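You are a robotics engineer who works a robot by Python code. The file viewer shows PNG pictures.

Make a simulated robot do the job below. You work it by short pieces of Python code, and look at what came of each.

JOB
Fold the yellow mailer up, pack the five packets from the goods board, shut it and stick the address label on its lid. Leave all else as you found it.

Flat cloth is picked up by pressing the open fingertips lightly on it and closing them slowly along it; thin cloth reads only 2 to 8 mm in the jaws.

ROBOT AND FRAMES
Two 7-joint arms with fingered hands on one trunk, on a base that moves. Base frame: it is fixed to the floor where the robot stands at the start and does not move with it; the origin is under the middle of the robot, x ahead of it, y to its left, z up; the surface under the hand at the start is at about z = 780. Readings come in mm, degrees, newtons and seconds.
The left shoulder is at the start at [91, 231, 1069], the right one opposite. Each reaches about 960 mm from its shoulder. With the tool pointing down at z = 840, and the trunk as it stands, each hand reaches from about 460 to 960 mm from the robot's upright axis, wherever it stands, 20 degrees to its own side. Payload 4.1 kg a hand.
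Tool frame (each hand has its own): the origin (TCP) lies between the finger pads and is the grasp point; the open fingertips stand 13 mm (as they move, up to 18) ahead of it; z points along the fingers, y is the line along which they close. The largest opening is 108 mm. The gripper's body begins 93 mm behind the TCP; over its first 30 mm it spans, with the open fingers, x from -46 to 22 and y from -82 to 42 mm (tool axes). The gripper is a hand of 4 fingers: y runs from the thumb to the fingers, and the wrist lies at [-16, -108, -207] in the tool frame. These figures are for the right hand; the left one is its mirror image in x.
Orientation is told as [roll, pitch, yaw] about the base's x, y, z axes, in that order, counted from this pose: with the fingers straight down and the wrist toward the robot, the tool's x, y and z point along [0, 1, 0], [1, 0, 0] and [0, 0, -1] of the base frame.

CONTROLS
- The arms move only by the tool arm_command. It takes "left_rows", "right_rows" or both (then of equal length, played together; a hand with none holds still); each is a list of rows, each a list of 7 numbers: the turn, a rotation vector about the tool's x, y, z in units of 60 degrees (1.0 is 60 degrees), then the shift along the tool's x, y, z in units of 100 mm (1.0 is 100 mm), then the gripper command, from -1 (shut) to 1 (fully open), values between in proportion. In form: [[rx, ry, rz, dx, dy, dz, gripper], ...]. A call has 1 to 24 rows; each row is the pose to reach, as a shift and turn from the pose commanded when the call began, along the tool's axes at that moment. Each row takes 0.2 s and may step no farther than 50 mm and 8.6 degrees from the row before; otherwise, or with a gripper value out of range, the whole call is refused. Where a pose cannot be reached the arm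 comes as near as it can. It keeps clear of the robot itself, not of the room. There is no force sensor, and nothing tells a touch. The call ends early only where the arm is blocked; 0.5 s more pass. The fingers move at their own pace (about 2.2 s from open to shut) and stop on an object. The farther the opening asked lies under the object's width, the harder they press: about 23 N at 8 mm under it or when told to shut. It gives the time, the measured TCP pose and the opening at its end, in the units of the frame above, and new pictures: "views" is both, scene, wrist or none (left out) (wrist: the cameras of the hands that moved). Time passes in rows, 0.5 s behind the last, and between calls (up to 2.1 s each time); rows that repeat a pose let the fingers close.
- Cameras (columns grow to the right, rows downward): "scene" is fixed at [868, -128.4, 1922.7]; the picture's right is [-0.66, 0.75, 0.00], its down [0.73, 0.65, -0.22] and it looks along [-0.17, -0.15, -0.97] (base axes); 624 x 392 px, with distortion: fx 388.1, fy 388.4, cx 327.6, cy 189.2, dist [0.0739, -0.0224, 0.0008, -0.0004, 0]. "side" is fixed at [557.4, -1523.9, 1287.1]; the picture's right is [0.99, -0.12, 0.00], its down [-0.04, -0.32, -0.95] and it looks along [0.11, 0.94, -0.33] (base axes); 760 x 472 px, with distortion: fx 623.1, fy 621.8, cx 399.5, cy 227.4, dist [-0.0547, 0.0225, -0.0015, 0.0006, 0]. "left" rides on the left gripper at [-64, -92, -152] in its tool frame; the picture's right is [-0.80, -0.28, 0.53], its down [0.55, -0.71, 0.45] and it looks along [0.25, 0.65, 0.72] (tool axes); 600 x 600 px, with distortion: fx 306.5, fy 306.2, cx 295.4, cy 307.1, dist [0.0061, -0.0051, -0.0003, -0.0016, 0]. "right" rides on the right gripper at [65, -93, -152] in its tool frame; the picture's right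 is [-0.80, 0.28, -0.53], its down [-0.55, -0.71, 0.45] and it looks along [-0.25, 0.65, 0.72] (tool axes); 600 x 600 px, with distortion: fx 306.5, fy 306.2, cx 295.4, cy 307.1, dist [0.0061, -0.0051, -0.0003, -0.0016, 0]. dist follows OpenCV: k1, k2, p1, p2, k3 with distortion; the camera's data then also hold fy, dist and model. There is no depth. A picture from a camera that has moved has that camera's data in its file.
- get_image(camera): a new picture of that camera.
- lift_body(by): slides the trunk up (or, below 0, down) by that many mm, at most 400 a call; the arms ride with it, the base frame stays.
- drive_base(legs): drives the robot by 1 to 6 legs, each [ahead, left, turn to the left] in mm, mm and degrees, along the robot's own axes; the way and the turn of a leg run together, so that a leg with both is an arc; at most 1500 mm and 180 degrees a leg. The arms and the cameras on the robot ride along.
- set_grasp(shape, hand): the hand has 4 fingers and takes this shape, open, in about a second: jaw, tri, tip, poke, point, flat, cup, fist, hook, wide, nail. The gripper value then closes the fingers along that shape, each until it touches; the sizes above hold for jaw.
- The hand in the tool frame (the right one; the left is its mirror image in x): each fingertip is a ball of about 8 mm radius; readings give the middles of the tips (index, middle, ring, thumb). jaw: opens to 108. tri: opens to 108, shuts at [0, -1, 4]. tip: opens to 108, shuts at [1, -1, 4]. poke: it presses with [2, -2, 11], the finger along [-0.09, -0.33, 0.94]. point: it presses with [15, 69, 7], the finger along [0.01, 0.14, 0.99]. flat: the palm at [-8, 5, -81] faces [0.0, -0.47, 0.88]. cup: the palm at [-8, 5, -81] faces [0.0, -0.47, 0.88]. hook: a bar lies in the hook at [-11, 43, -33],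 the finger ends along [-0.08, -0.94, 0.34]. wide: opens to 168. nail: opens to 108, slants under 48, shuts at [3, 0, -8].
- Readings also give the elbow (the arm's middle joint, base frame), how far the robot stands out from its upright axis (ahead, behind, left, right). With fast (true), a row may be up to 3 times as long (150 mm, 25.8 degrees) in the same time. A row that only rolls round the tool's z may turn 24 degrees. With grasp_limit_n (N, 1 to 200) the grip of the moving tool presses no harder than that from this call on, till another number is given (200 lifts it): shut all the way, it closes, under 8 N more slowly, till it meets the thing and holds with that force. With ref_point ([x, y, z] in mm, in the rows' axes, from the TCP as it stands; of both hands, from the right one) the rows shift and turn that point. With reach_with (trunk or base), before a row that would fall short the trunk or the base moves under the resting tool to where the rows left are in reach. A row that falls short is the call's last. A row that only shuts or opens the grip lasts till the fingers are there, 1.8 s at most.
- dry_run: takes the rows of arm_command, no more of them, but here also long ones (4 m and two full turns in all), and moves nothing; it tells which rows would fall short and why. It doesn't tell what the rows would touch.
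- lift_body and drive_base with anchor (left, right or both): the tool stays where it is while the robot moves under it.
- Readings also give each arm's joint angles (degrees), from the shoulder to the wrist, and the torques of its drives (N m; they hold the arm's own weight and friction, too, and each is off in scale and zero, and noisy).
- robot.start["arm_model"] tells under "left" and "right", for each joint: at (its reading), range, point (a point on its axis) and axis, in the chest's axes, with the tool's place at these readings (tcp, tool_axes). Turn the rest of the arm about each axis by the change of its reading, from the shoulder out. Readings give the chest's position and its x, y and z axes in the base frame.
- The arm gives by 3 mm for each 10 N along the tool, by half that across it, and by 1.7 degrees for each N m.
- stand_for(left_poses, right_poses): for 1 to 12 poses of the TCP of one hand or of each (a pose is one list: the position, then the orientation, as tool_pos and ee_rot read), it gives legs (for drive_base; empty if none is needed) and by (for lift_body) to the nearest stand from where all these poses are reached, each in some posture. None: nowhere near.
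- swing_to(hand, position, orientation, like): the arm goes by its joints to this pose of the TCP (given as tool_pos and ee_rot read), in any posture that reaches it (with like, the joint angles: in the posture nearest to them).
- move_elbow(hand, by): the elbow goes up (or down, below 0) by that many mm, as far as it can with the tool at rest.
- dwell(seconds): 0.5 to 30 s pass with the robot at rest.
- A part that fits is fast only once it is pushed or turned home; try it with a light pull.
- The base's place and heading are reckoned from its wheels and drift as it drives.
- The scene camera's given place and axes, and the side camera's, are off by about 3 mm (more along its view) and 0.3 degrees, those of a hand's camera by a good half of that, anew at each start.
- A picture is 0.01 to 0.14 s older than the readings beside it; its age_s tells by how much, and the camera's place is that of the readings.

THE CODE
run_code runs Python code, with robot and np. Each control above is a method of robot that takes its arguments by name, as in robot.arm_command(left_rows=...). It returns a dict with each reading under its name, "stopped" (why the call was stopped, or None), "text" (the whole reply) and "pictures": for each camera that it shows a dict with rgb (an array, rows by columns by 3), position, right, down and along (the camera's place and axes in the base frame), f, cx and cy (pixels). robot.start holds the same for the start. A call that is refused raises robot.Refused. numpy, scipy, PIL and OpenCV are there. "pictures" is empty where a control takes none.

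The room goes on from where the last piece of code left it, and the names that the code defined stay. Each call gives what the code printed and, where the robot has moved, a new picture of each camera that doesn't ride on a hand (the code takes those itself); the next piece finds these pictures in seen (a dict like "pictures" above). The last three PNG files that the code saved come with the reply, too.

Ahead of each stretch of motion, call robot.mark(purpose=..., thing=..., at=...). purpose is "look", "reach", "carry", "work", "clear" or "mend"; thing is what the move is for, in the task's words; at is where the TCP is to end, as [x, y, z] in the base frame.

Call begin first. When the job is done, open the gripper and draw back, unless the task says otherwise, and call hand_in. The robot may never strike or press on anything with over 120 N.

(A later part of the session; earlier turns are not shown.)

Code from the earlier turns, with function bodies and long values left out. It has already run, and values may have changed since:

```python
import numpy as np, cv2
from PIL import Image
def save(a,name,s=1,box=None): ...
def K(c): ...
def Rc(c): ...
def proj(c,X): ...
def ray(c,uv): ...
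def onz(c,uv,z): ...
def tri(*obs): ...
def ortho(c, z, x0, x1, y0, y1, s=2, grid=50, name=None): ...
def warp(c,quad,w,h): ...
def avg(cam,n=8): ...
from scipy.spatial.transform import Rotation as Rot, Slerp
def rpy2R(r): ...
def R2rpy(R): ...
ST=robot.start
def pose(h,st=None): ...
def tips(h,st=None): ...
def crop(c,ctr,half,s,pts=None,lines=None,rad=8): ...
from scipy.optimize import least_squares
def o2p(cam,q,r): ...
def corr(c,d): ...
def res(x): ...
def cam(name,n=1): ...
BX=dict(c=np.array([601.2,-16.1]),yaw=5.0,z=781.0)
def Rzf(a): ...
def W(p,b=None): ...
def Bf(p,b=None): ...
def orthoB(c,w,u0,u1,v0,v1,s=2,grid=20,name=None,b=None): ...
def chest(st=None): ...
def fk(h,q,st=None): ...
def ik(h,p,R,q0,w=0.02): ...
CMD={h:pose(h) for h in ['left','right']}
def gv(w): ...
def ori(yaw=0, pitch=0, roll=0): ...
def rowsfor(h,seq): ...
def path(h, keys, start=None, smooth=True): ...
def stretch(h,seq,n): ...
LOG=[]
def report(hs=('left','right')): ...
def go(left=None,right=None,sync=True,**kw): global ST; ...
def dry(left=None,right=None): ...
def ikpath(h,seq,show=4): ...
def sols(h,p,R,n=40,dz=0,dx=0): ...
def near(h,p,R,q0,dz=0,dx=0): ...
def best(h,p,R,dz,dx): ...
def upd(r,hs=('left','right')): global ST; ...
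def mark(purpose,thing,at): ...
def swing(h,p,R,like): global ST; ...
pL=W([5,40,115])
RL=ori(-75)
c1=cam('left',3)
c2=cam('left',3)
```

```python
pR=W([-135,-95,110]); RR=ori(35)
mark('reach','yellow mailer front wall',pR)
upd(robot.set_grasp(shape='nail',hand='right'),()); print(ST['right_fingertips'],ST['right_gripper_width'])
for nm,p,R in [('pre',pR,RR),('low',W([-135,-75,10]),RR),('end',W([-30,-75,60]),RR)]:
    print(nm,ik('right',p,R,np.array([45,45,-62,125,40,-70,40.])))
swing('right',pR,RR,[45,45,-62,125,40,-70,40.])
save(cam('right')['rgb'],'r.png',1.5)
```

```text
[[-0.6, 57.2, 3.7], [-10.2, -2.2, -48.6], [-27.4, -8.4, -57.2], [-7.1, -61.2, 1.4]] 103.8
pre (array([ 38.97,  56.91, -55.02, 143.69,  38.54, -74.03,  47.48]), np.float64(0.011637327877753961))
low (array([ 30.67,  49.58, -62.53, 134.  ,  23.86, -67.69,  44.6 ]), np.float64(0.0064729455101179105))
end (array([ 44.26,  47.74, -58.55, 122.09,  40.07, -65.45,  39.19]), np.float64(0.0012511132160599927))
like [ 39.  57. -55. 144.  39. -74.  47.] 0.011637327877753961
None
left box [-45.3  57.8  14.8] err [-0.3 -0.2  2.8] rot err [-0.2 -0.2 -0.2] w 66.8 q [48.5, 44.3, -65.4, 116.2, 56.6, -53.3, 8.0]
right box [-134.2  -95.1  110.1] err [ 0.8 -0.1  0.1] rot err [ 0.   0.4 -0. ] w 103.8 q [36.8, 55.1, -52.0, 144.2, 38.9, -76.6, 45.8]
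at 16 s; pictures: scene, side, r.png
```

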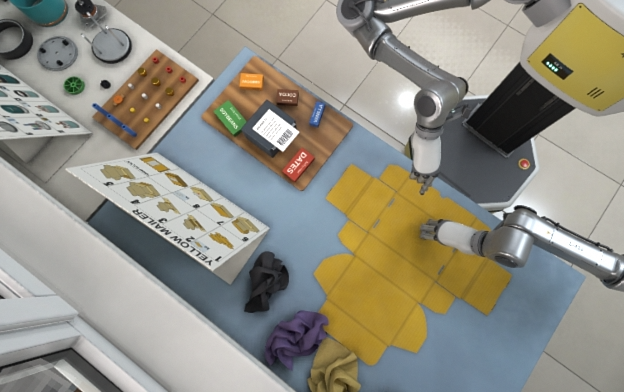

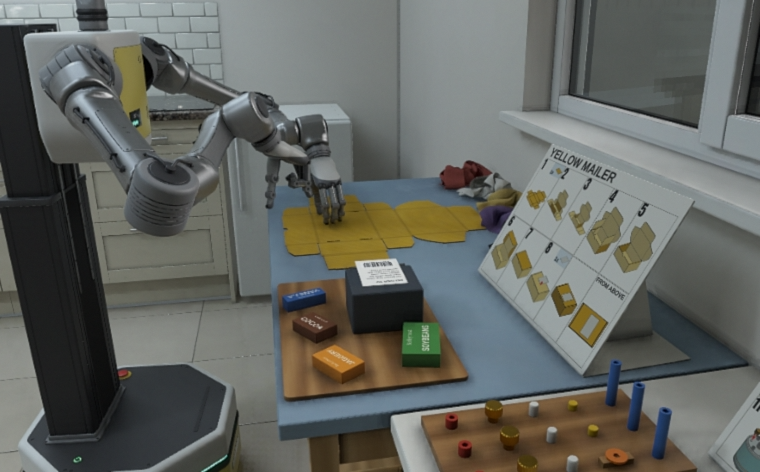

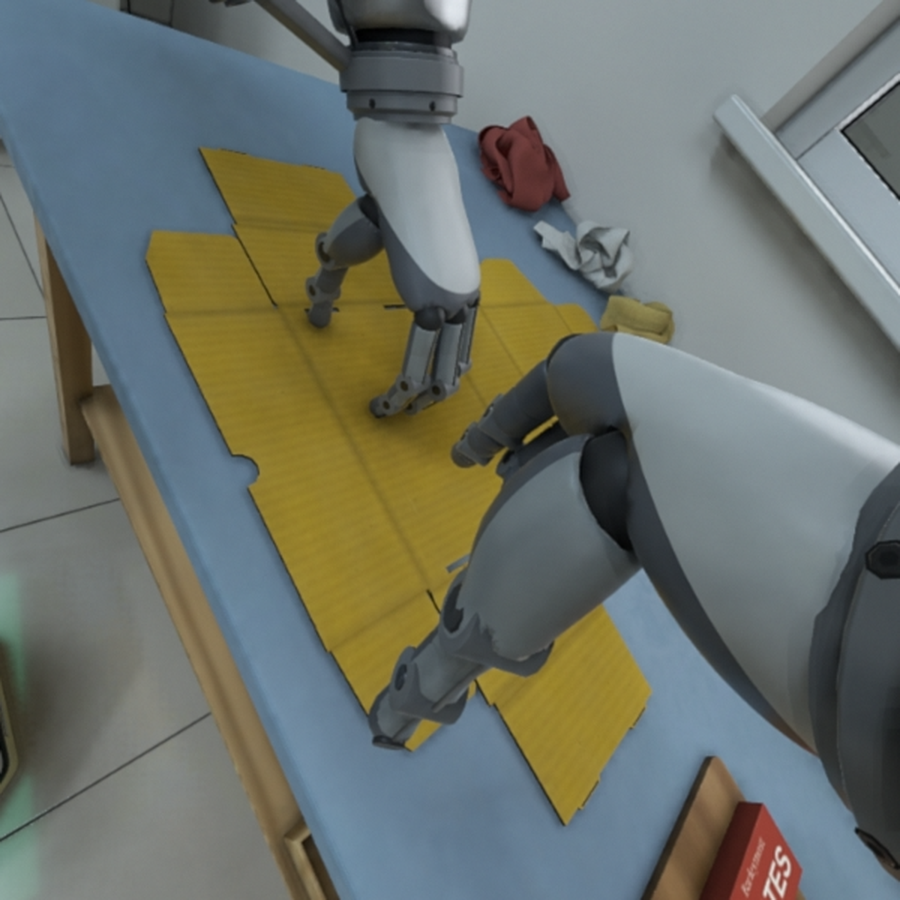

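```python
RL=ori(-80)
mark('reach','yellow mailer front wall',W([-140,-70,40]))
sl=path('left',[(W([-40,57,24]),None,None,10),(W([0,52,24]),RL,None,16),(W([5,50,19]),RL,None,7),(W([5,50,11.5]),RL,None,4)])
sr=path('right',[(W([-140,-70,40]),ori(25),gv(44),12)])
go(left=sl,right=sr)
print(ST['left_fingertips'],ST['right_fingertips'])
c=cam('right',3); im,_=crop(c,(330,390),110,5,tips('right')[[0,3]]); Image.fromarray(im).save('a.png')
c=cam('left',3); save(c['rgb'],'l.png',1.5)
c=cam('side',5); im,_=crop(c,proj(c,pose('right')[0]+[0,0,30]),45,12,tips('right')[[0,3]]); Image.fromarray(im).save('b.png')
```

```text
left box [ 6.1 51.6 14.4] err [1.1 1.6 2.9] rot err [-0.3 -0.1  0.3] w 68.6 q [54.0, 41.8, -65.4, 105.2, 69.1, -51.1, -5.7]
right box [-140.3  -70.3   39.9] err [-0.3 -0.3 -0.1] rot err [-0.1 -0.   0. ] w 46.8 q [29.8, 45.2, -59.6, 138.9, 19.5, -81.5, 53.3]
[[-8.8, 43.0, 3.3], [10.2, 42.2, 3.6], [27.1, 44.0, -0.4], [4.8, -43.3, 3.0]] [[0.3, 30.0, -7.9], [-10.4, -3.5, -51.0], [-28.0, -7.6, -60.0], [-2.7, -31.4, -9.7]]
at 18 s; pictures: scene, side, a.png, l.png, b.png
```

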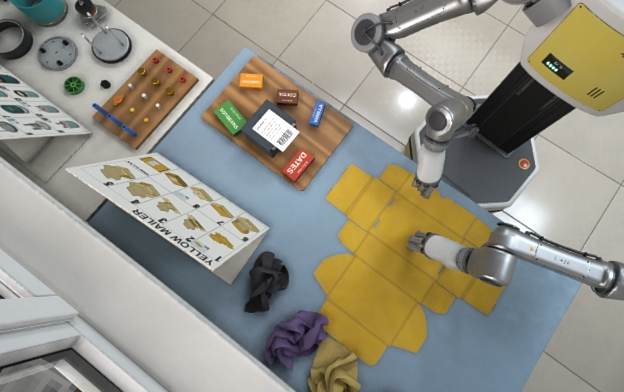

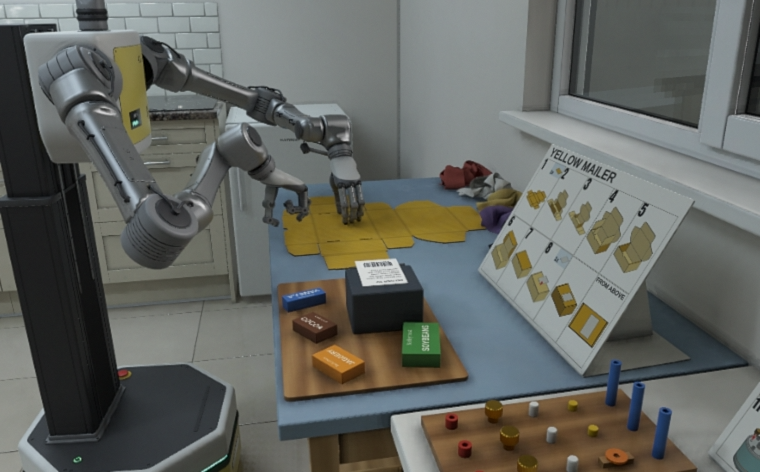

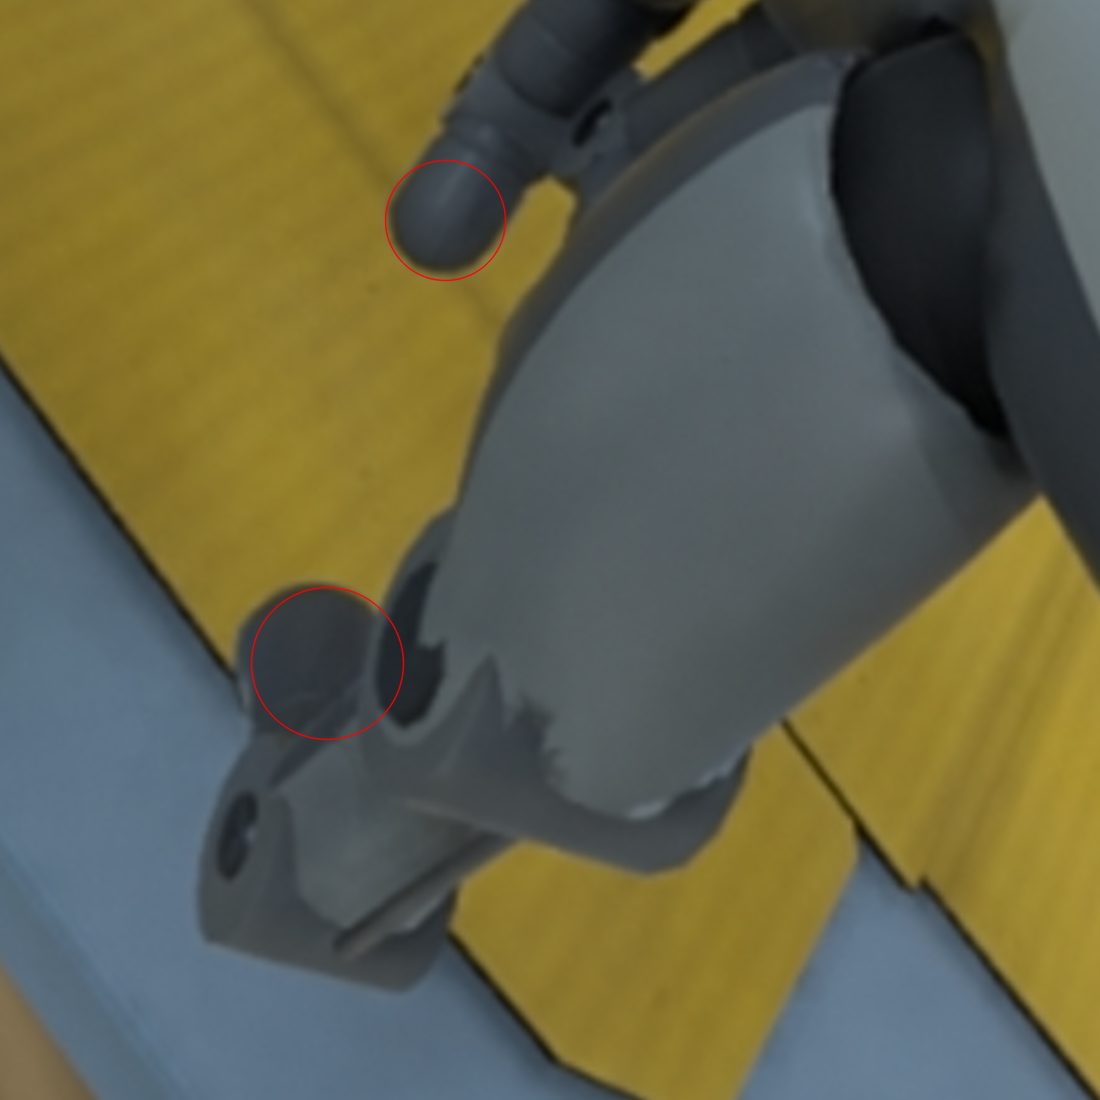

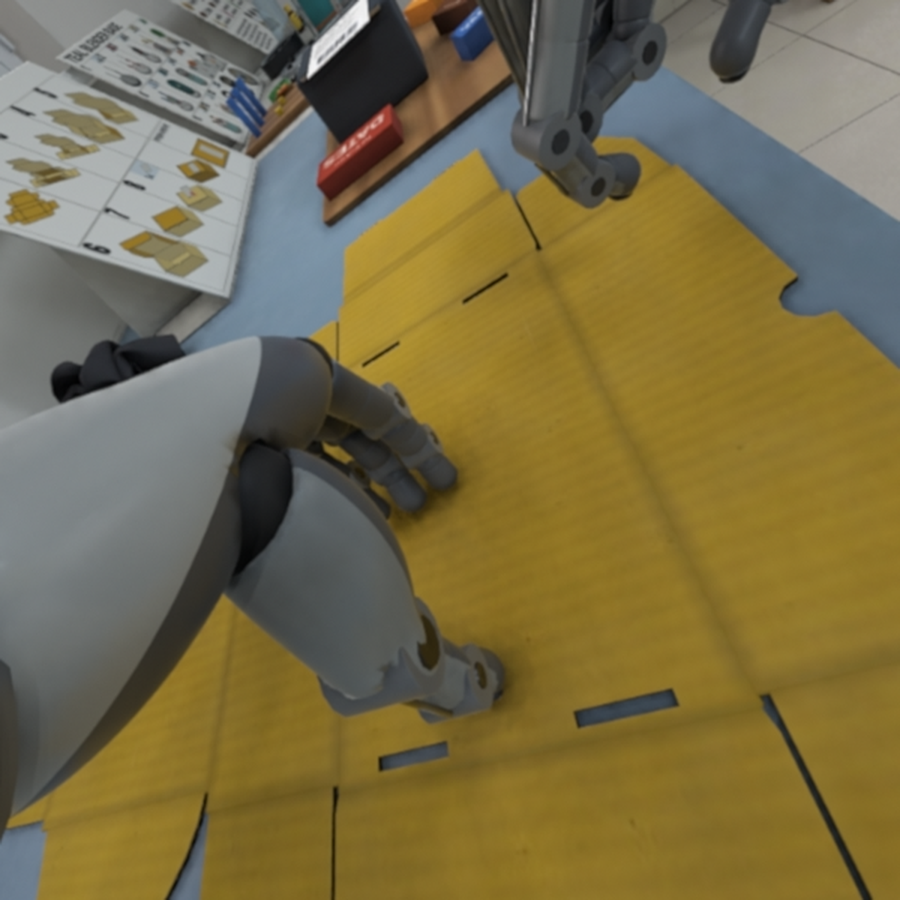

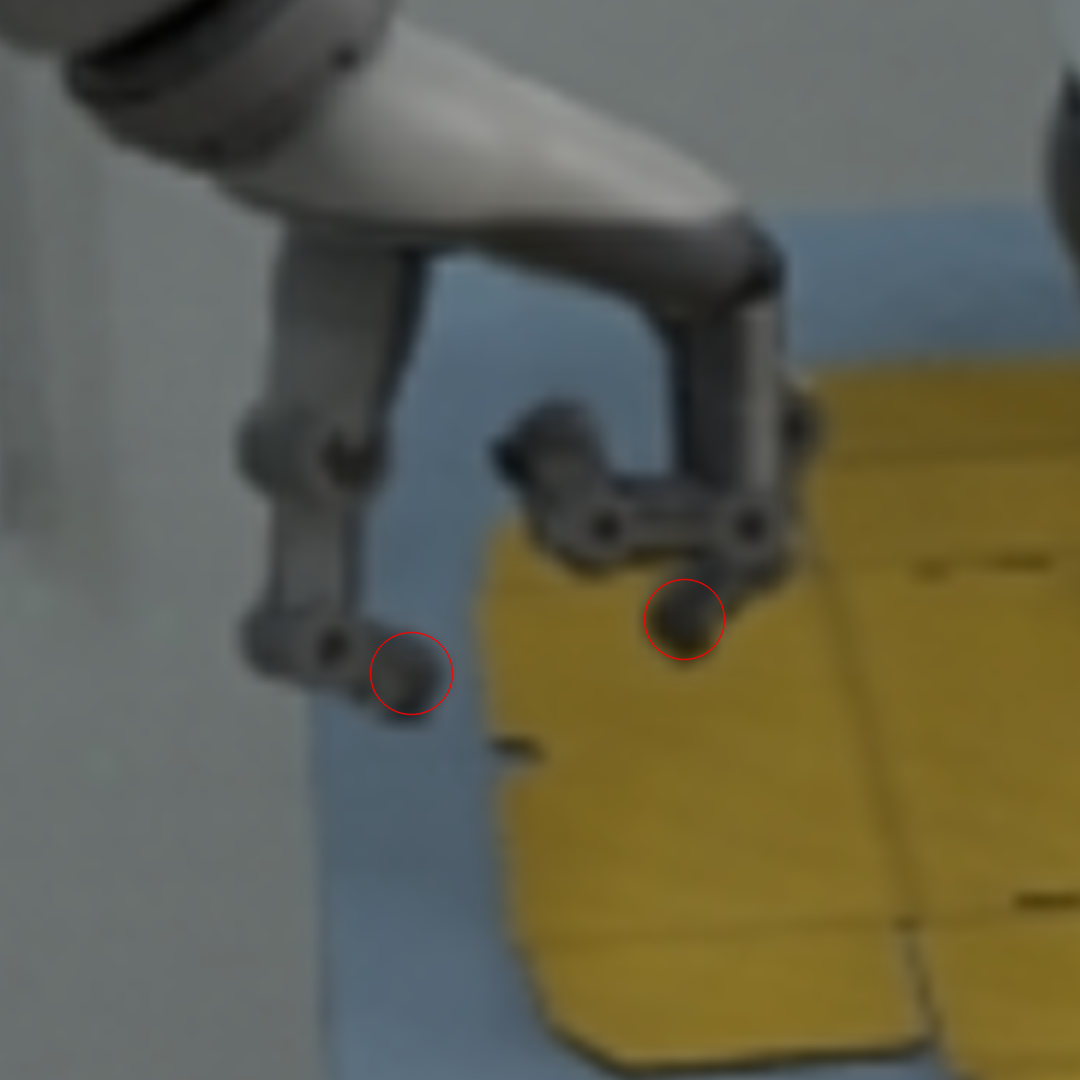

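```python
c=cam('left',8); T=tips('right')
a,_=crop(c,proj(c,T[3]),25,14); b,_=crop(c,proj(c,T[0]),25,14)
a2,_=crop(c,proj(c,T[3]),25,14,T[[3]]); b2,_=crop(c,proj(c,T[0]),25,14,T[[0]])
Image.fromarray(np.vstack([np.hstack([a,b]),np.hstack([a2,b2])])).save('a.png')
print(Bf(T),Bf(c['position']))
c=cam('right',8); T=tips('left'); save(c['rgb'],'r.png',1.5)
a,_=crop(c,proj(c,T[0]),40,9); b,_=crop(c,proj(c,T[3]),40,9)
Image.fromarray(np.hstack([a,b])).save('b.png')
```

```text
[[-113.21  -57.38   47.8 ]
 [-139.08  -81.17   90.92]
 [-135.36  -98.84   99.95]
 [-167.59  -86.04   49.6 ]] [-75.16 129.01 163.55]
at 18 s; pictures: a.png, r.png, b.png
```

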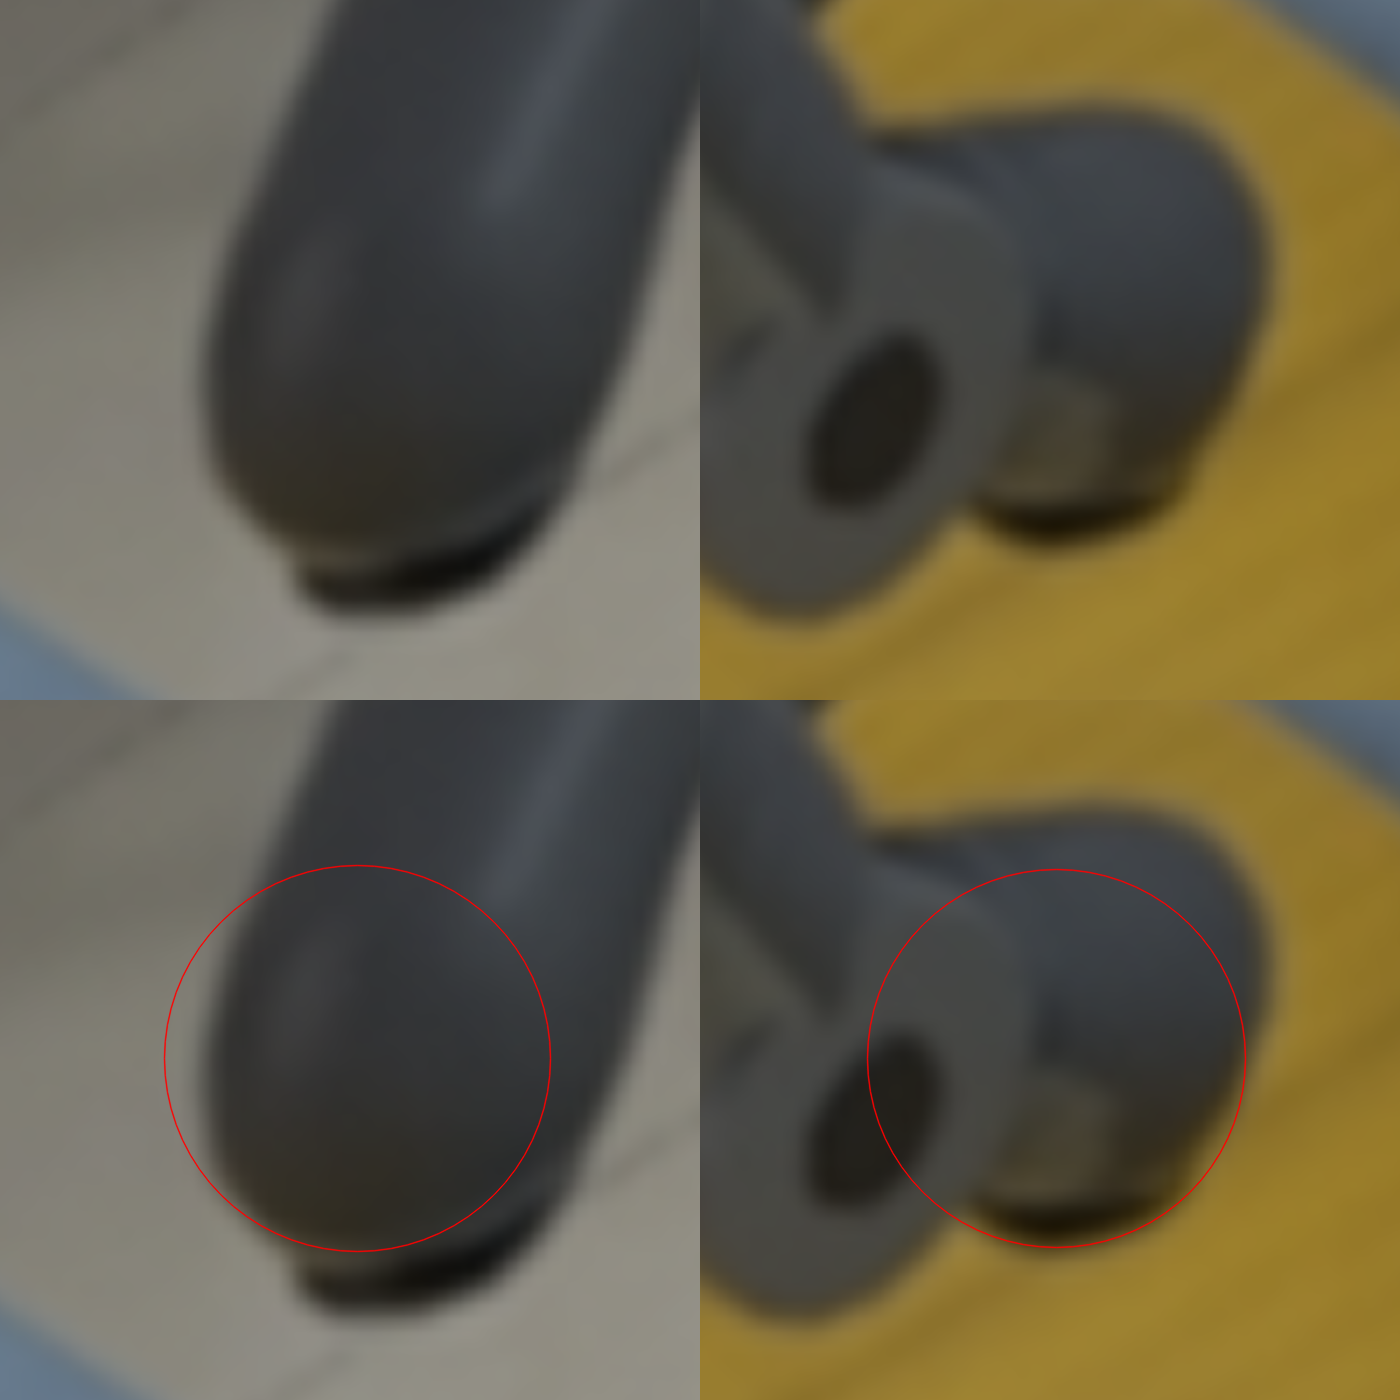

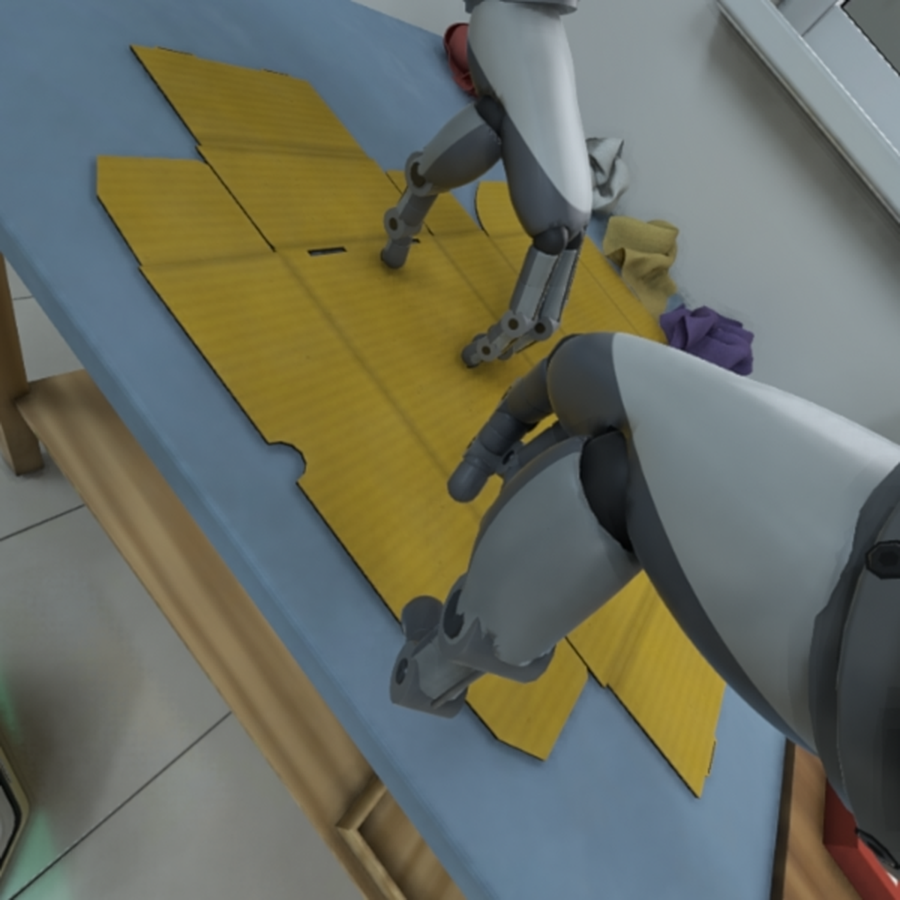

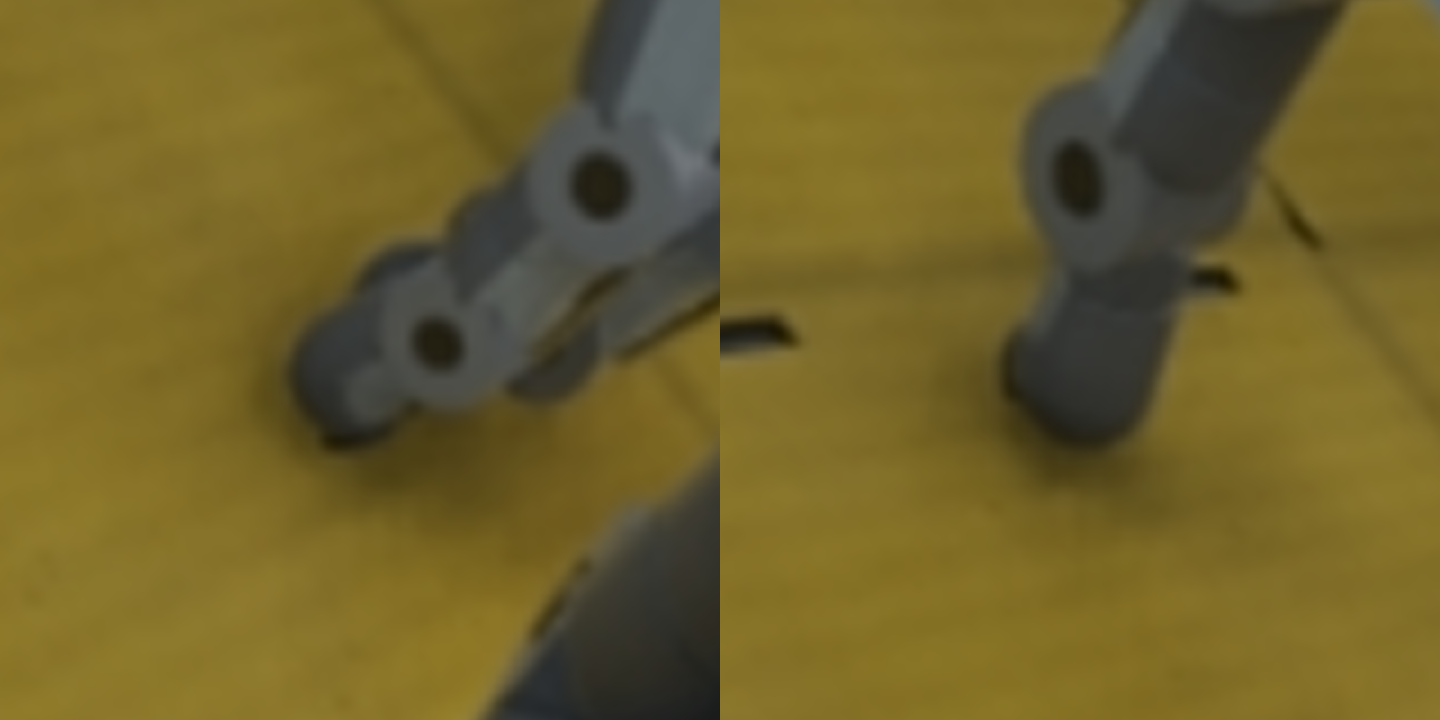

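```python
c=cam('right'); p,R=pose('right')
def tool(X,h='right'):
    p,R=pose(h); return (np.asarray(X)-p)@R
for z in (-15,-20,-25):
    E=[tool(onz(c,(220+q/5,280+r/5),p[2]-z)) for q,r in [(210,940),(405,992),(238,835)]]
    d=E[1]-E[0]; print(z,np.round(E,1),np.degrees(np.arctan2(d[1],-d[0])))
cl=cam('left'); cs=cam('side'); T=tips('right'); q=proj(cl,T[3]); o=np.array([int(q[0]-25),int(q[1]-25)])
print('nail ray', [tool(onz(cl,o+np.array([380,612])/14,p[2]-z)).round(1) for z in (-2,0,2)])
print('nail ray l', [tool(onz(cl,o+np.array([300,590])/14,p[2]-z)).round(1) for z in (-2,0,2)])
print('nail ray r', [tool(onz(cl,o+np.array([500,580])/14,p[2]-z)).round(1) for z in (-2,0,2)])
im,o=crop(cam('side',10),proj(cs,T[3])+[10,-8],25,22,T[[0,3]]); Image.fromarray((255*(im/255.)**0.6).astype(np.uint8)).save('a.png')
```

```text
-15 [[  2.1 -61.4 -15. ]
 [-18.5 -57.9 -15. ]
 [  2.9 -52.5 -15. ]] 9.817071156999337
-20 [[  4.4 -62.7 -20. ]
 [-15.6 -59.2 -20. ]
 [  5.1 -54.  -20. ]] 9.817071156999445
-25 [[  6.6 -63.9 -25. ]
 [-12.6 -60.6 -25. ]
 [  7.3 -55.5 -25. ]] 9.81707115699935
nail ray [array([  0.3, -28. ,  -2. ]), array([ -2.2, -30.8,   0. ]), array([ -4.7, -33.6,   2. ])]
nail ray l [array([ -4.7, -29.4,  -2. ]), array([ -7.3, -32.3,   0. ]), array([ -9.8, -35.1,   2. ])]
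nail ray r [array([  4.5, -29.6,  -2. ]), array([  2.1, -32.4,  -0. ]), array([ -0.3, -35.3,   2. ])]
at 18 s; pictures: a.png
```

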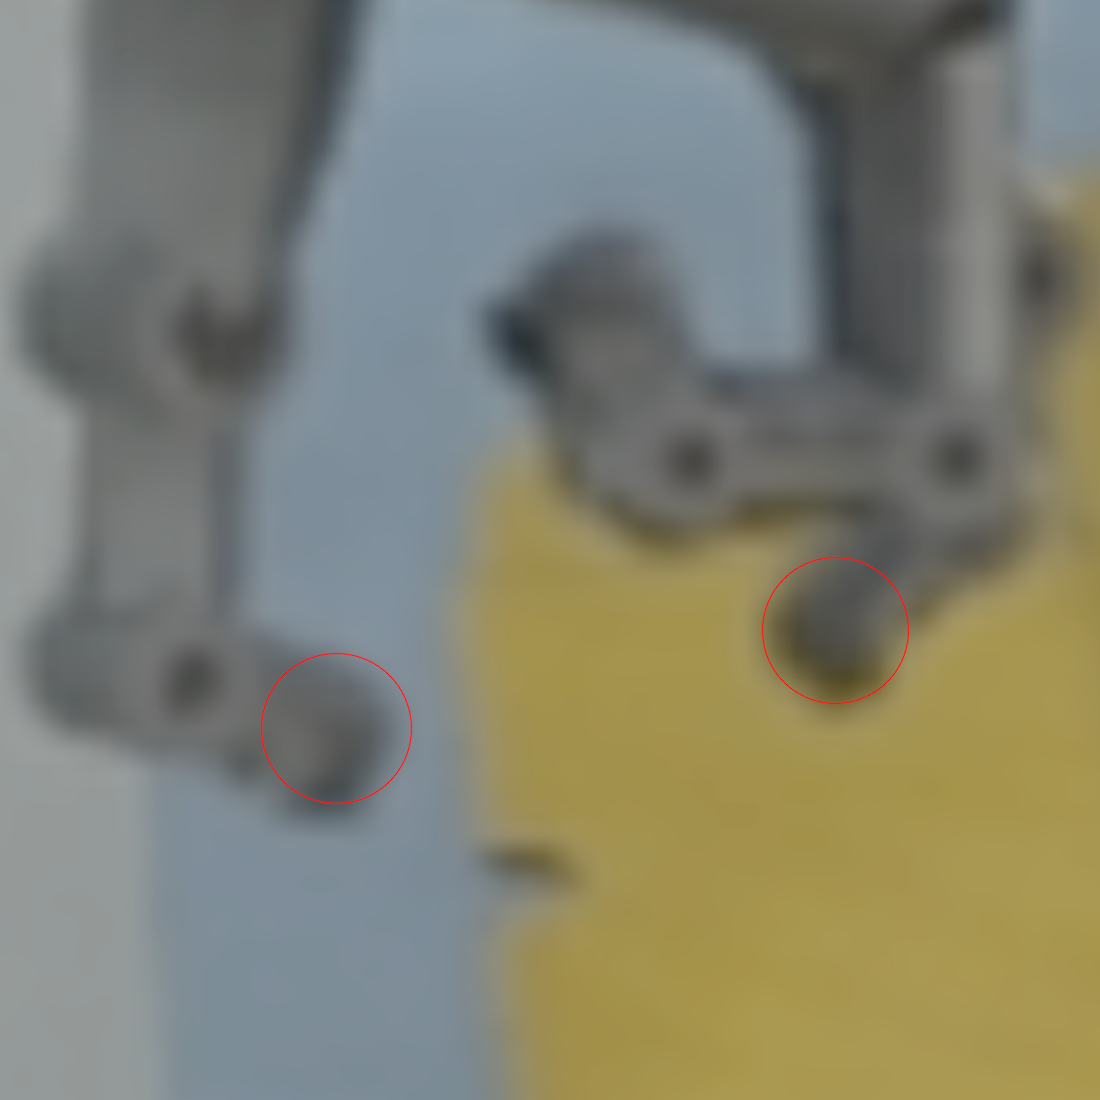

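```python
nT=np.array([-1,-29,-1.])
def at(pb,R,ref): return W(pb)-R@np.asarray(ref,float)
RR=ori(12,6)
print(ik('right',at([-158,-80,0],RR,nT),RR,np.array(ST['right_joint angles'])))
mark('reach','yellow mailer front wall',at([-158,-80,-1],RR,nT))
go(right=path('right',[(at([-159,-80,12],RR,nT),RR,None,12),(at([-159,-80,3],RR,nT),RR,None,5)]))
print(ST['right_fingertips'],ST['right_joint torques'])
go(right=path('right',[(at([-158,-80,-1.5],RR,nT),RR,None,2.5)]))
print(ST['right_fingertips'],ST['right_joint torques'])
def look(h='right',i=3,half=40,s=9,name='a.png',cs=('left','right','side')):
    T=tips(h); ims=[]
    for k in cs:
        c=cam(k,3); hh=half if k in('left','right') else half/2
        ims.append(crop(c,proj(c,T[i]),hh,s*half/hh)[0])
    Image.fromarray(np.hstack(ims)).save(name)
look(s=7)
```

```text
(array([ 21.8 ,  40.18, -61.46, 132.7 ,   0.7 , -80.31,  61.32]), np.float64(0.005515023151405254))
left box [ 6.2 52.1 14.5] err [1.2 2.1 3. ] rot err [-0.4 -0.  -0.3] w 69.1 q [54.1, 41.8, -65.5, 104.9, 70.0, -51.0, -6.7]
right box [-131.4  -73.2    6.2] err [-0.5 -0.2  1.2] rot err [-0.2  0.3  0.2] w 43.2 q [22.1, 40.1, -61.4, 133.7, 1.0, -81.6, 61.1]
[[-0.3, 30.0, -6.5], [-10.4, -3.5, -51.0], [-27.0, -7.9, -60.3], [-0.3, -29.6, -8.9]] [11.4, 5.24, 6.77, 7.05, -1.52, 0.5, -0.07]
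left box [ 6.6 51.  15.2] err [1.6 1.  3.7] rot err [-0.4 -0.1 -0.2] w 68.5 q [54.1, 41.8, -65.4, 104.9, 69.9, -51.0, -6.7]
right box [-131.1  -73.2    2.4] err [-1.2 -0.2  1.9] rot err [-0.1  0.3  0.3] w 43.8 q [21.9, 40.1, -61.5, 133.1, 0.9, -80.9, 61.0]
[[-0.3, 30.0, -6.5], [-10.4, -3.5, -51.0], [-27.0, -7.9, -60.3], [-0.8, -31.2, -8.4]] [11.12, 5.56, 6.46, 6.0, -1.02, 0.27, -0.08]
at 20 s; pictures: scene, side, a.png
```

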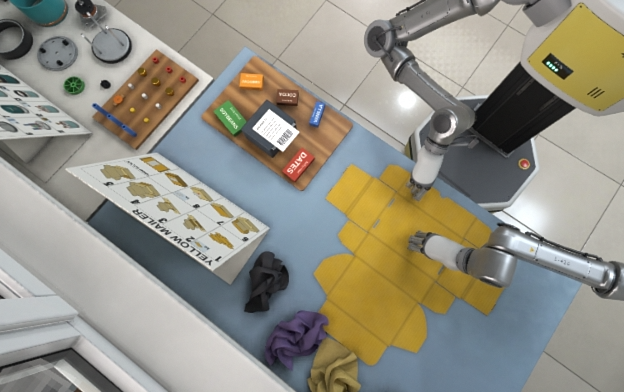

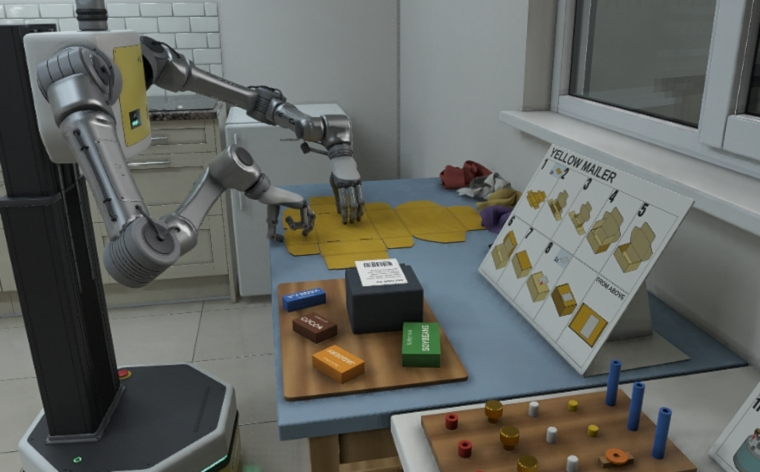

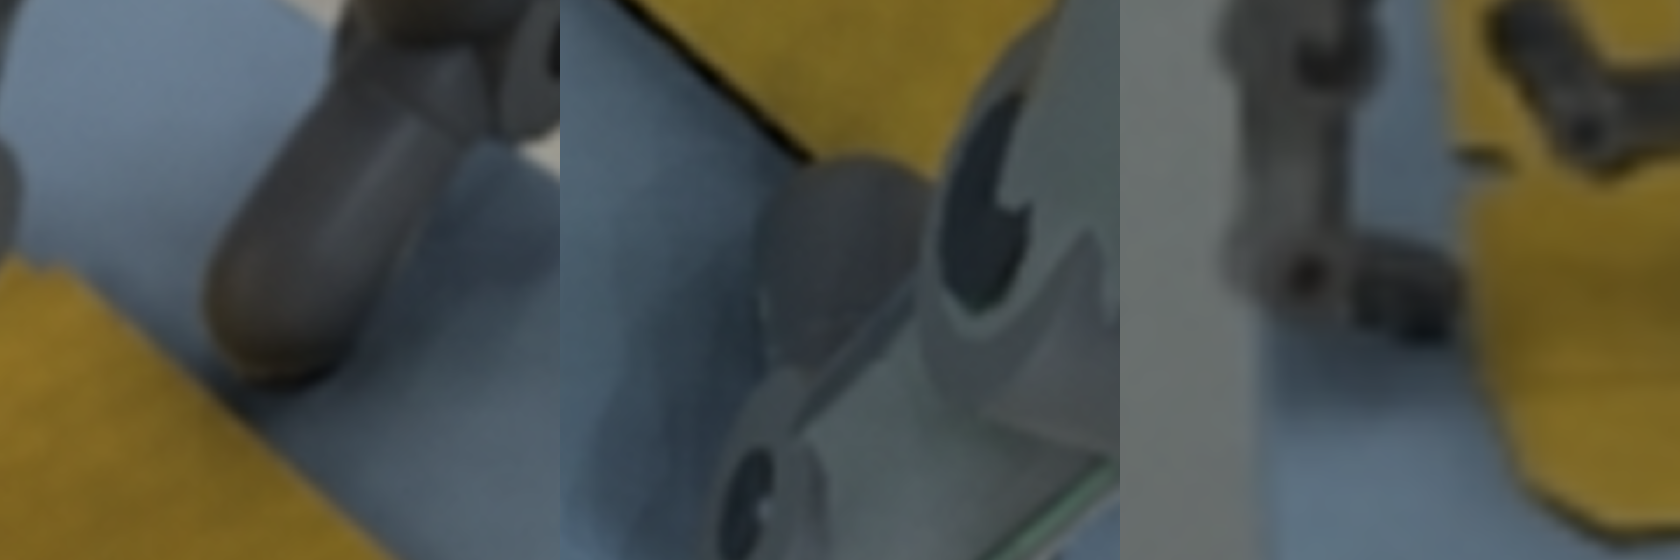

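```python
mark('work','yellow mailer front wall',at([-148,-80,12],RR,nT))
go(right=path('right',[(at([-148,-80,-1.5],RR,nT),RR,None,3)]))
print(ST['right_fingertips'],ST['right_joint torques'])
look(s=7)
def arcF(th,r): t=np.radians(th); return np.array([-74-r*np.cos(t),-80,r*np.sin(t)])
go(right=path('right',[(at(arcF(t,74.5),RR,nT),RR,None,4) for t in (4,8,12)]))
print(ST['right_fingertips'],ST['right_joint torques'])
look(s=7,name='b.png')
```

```text
left box [ 8.  50.7 16.1] err [3.  0.7 4.6] rot err [-0.5 -0.  -0.1] w 71.1 q [54.1, 41.8, -65.4, 104.8, 69.9, -50.9, -6.7]
right box [-120.8  -73.9    2.4] err [-0.9 -0.8  1.9] rot err [-0.1  0.4  0.3] w 45.8 q [23.3, 40.1, -61.1, 132.0, 2.6, -80.5, 61.1]
[[-0.3, 30.0, -6.5], [-10.4, -3.5, -51.0], [-27.0, -7.9, -60.3], [-1.5, -33.8, -9.3]] [11.84, 6.49, 6.8, 4.75, -1.5, 0.63, -0.03]
left box [ 8.5 50.2 16.1] err [3.5 0.2 4.6] rot err [-0.5 -0.  -0.1] w 69.5 q [54.1, 41.8, -65.4, 104.9, 69.8, -50.9, -6.6]
right box [-118.2  -74.4   17.5] err [ 0.5 -1.4 -0. ] rot err [-0.2  0.2  0.2] w 43.5 q [24.4, 40.1, -60.2, 133.8, 3.8, -82.6, 60.9]
[[-0.3, 30.0, -6.5], [-10.4, -3.5, -51.0], [-27.0, -7.9, -60.3], [-1.2, -30.0, -9.1]] [13.23, 5.85, 7.55, 6.69, -1.43, 0.42, -0.03]
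at 23 s; pictures: scene, side, a.png, b.png
```

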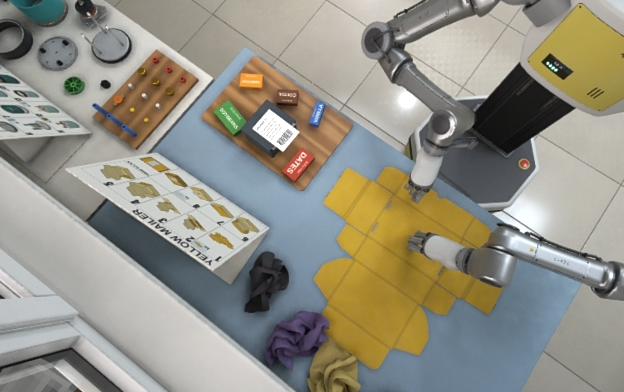

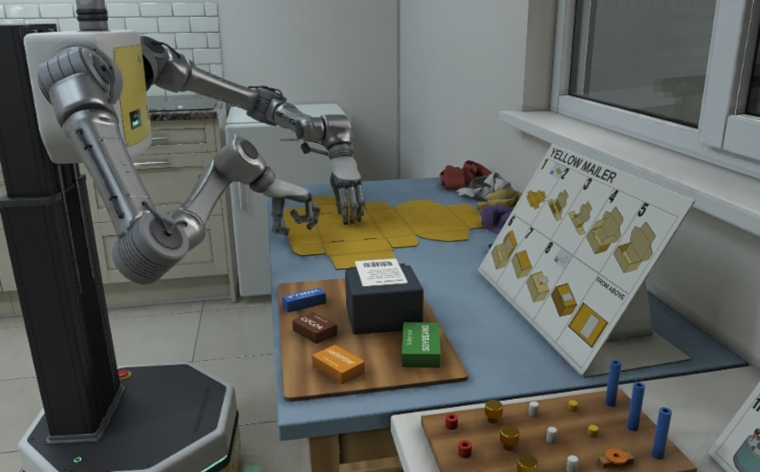

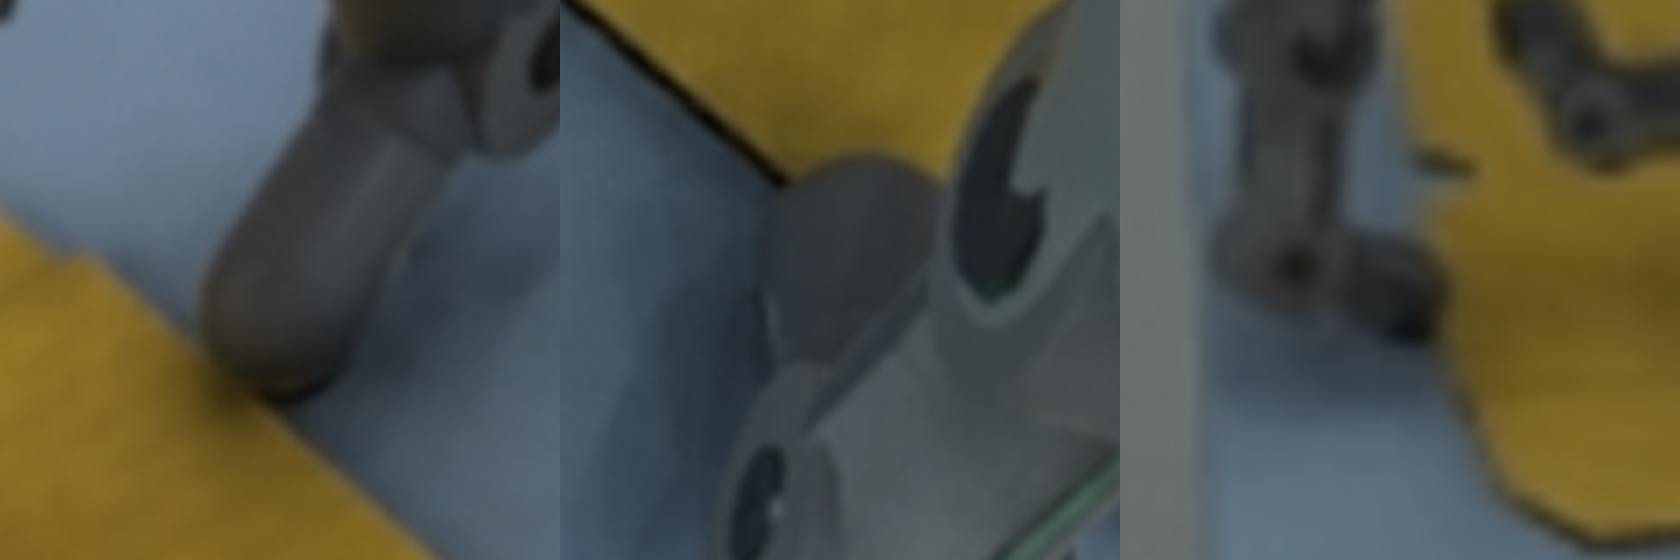

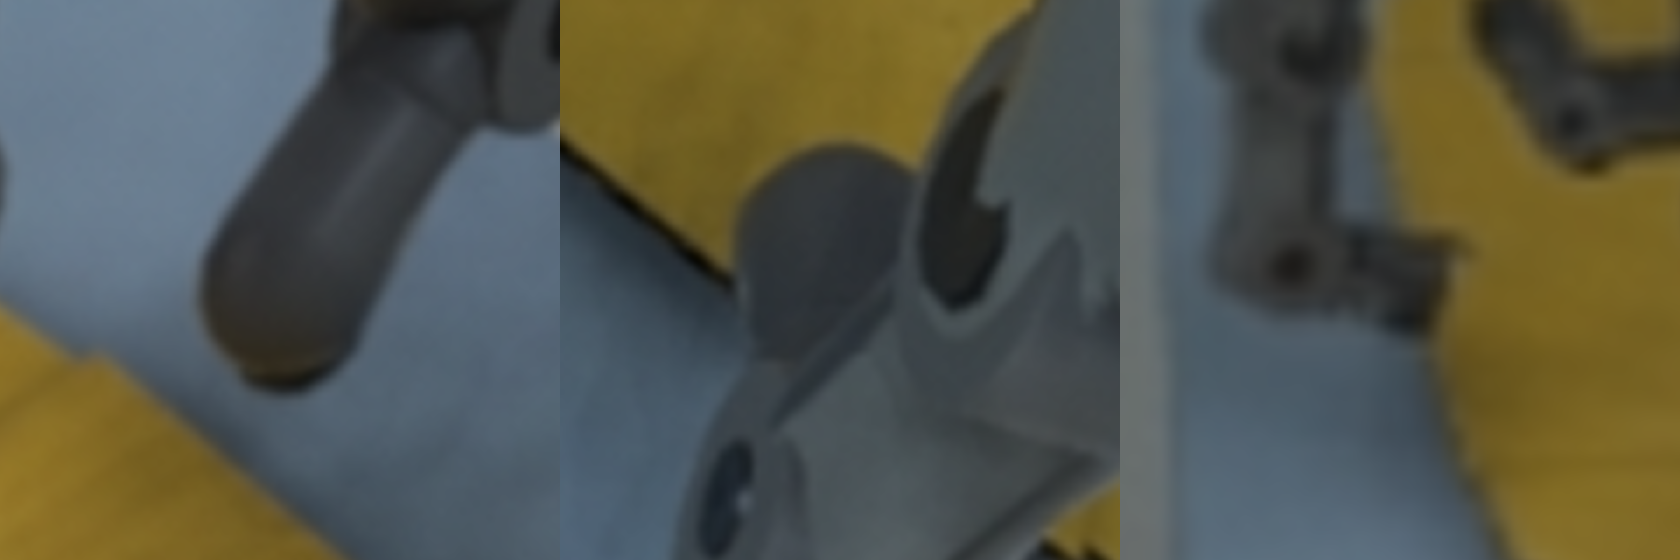

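```python
TH=2.3
def hinge(p,a,ang):
    T=np.eye(4); R=Rot.from_rotvec(np.radians(ang)*np.array(a,float)).as_matrix(); p=np.array([p[0],p[1],TH/2]); T[:3,:3]=R; T[:3,3]=p-R@p; return T
ANG={k:0. for k in 'F B L T eFR eFL eBR eBL dR dL oR oL sR sL iR iL'.split()}
def frames(a):
    T={'floor':np.eye(4)}
    T['F']=hinge((-74,0),(0,1,0),a['F']); T['B']=hinge((74,0),(0,-1,0),a['B'])
    T['L']=T['B']@hinge((152,0),(0,-1,0),a['L']); T['T']=T['L']@hinge((296.5,0),(0,-1,0),a['T'])
    for n,s in (('R',-1),('L',1)):
        T['eF'+n]=T['F']@hinge((0,s*114.5),(s,0,0),a['eF'+n]); T['eB'+n]=T['B']@hinge((0,s*114.5),(s,0,0),a['eB'+n])
        T['d'+n]=T['L']@hinge((0,s*107),(s,0,0),a['d'+n])
        T['o'+n]=hinge((0,s*118),(s,0,0),a['o'+n]); T['s'+n]=T['o'+n]@hinge((0,s*195.5),(s,0,0),a['s'+n]); T['i'+n]=T['s'+n]@hinge((0,s*202.5),(s,0,0),a['i'+n])
    return T
POLY={'floor':[(-74,-118),(74,-118),(74,118),(-74,118)],'F':[(-74,-114.5),(-152,-114.5),(-152,114.5),(-74,114.5)],'B':[(74,-114.5),(152,-114.5),(152,114.5),(74,114.5)],
 'L':[(152,-107),(296.5,-107),(296.5,107),(152,107)],'T':[(296.5,-102),(352,-102),(363,-97),(368,-86),(368,86),(363,97),(352,102),(296.5,102)]}
for n,s in (('R',-1),('L',1)):
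    e=[(77,114.5),(77,181),(80,184.3),(134.5,184.3),(146.5,160),(149.5,114.5)]
    POLY['eB'+n]=[(u,s*v) for u,v in e]; POLY['eF'+n]=[(-u,s*v) for u,v in e]
    POLY['d'+n]=[(u,s*v) for u,v in [(153.5,107),(158,125),(170,142),(190,159),(215,175.5),(265,175.5),(290,107)]]
    POLY['o'+n]=[(u,s*v) for u,v in [(-75.3,118),(-75.3,195.5),(75.3,195.5),(75.3,118)]]
    POLY['s'+n]=[(u,s*v) for u,v in [(-71,195.5),(-71,202.5),(71,202.5),(71,195.5)]]
    POLY['i'+n]=[(u,s*v) for u,v in [(-71,202.5),(-68,279),(68,279),(71,202.5)]]
def onp(k,pt,a=None,w=TH/2):
    T=frames(a or ANG)[k]; return (T@np.array([pt[0],pt[1],pt[2] if len(pt)>2 else w,1]))[:3]
def model(a=None,b=None,w=TH/2):
    T=frames(a or ANG); return {k:W((np.c_[np.array(P_),np.full(len(P_),w),np.ones(len(P_))]@T[k].T)[:,:3],b) for k,P_ in POLY.items()}
def outline(a=None,b=None): return [np.vstack([m,m[:1]]) for m in model(a,b).values()]
def yel(c):
    f=c['rgb'].astype(np.float32); return (f[...,0]-f[...,2])/(f[...,0]+f[...,2]+10)
from scipy.ndimage import map_coordinates
def fitflat(cs,keys,a=None,rounds=(14,6,3)):
    # pose of the box from the edges of flat panels against the blue table
    b=dict(BX); a=a or ANG
    for rg in rounds:
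        Aq=[];bq=[]
        M=model(a,b,TH)
        for k in keys:
            m=M[k]; ctr=m.mean(0)
            for i in range(len(m)):
                p,q=m[i],m[(i+1)%len(m)]; L=np.linalg.norm(q-p)
                if L<20: continue
                n=np.cross((q-p)/L,[0,0,1]); n*=np.sign(n@(p-ctr))
                for t in np.arange(6,L-5,6):
                    X=p+(q-p)*t/L; s=np.linspace(-rg-3,rg+3,61)
                    for c,Y,wt in cs:
                        uv=proj(c,X+s[:,None]*n); H,Wd=Y.shape
                        if (uv<2).any() or (uv[:,0]>Wd-3).any() or (uv[:,1]>H-3).any(): continue
                        y=map_coordinates(Y,uv[:,::-1].T,order=1)
                        if y[:4].min()<0.35 or y[-4:].max()>-0.07: continue
                        mid=(y[:4].mean()+y[-4:].mean())/2; j=np.argmax(y<mid); d=s[j-1]+(s[j]-s[j-1])*(y[j-1]-mid)/(y[j-1]-y[j])
                        r=X[:2]-b['c']; Aq.append(wt*np.array([n[0],n[1],np.radians(1)*(r[0]*n[1]-r[1]*n[0]),1.0])); bq.append(wt*d)
        Aq=np.vstack([Aq,[[0,0,0,3]]]);bq=np.r_[bq,0]
        s=least_squares(lambda x:Aq@x-bq,np.zeros(4),loss='soft_l1'); x=s.x
        b['c']=b['c']+x[:2]; b['yaw']+=x[2]
    print('fit',b,'n',len(bq),'res %.2f'%np.median(np.abs(s.fun)),'bias %.2f'%x[3]); return b
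def show(name='m.png',cs=('scene','side'),a=None,b=None,n=3,ctr=(40,0,60),lines=True):
    ims=[]
    for k in cs:
        c=cam(k,n); L=outline(a,b) if lines else None
        if k=='scene': im=crop(c,proj(c,W(ctr,b)),(125,125),3.4,None,L)[0]
        elif k=='side': im=crop(c,proj(c,W(ctr,b)+[0,0,50]),(106.25,106.25),4,None,L)[0]
        else: im=crop(c,(300,300),(300,300),850/600,None,L)[0]
        ims.append(cv2.resize(im,(850,850)))
    if len(ims)==4: out=np.vstack([np.hstack(ims[:2]),np.hstack(ims[2:])])
    else: out=np.hstack(ims)
    Image.fromarray(out).save(name)
cs=[(c,yel(c),w) for c,w in ((cam('scene',3),1),(cam('left',3),1),(cam('right',3),1))]
for k in range(3): fitflat(cs[k:k+1],list(POLY))
b=fitflat(cs,list(POLY)); BX0=dict(BX); BX.update(b)
show(cs=('scene','side','left','right'))
```

```text
fit {'c': array([607.7 , -15.44]), 'yaw': np.float64(6.95877117071113), 'z': 781.0} n 179 res 0.10 bias -0.16
fit {'c': array([606.92, -18.49]), 'yaw': np.float64(7.153069644293244), 'z': 781.0} n 66 res 0.42 bias 0.53
fit {'c': array([607.88, -15.06]), 'yaw': np.float64(7.037151717521886), 'z': 781.0} n 105 res 0.79 bias -0.04
fit {'c': array([607.49, -15.43]), 'yaw': np.float64(6.96605725330637), 'z': 781.0} n 352 res 0.32 bias 0.01
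at 23 s; pictures: m.png
```

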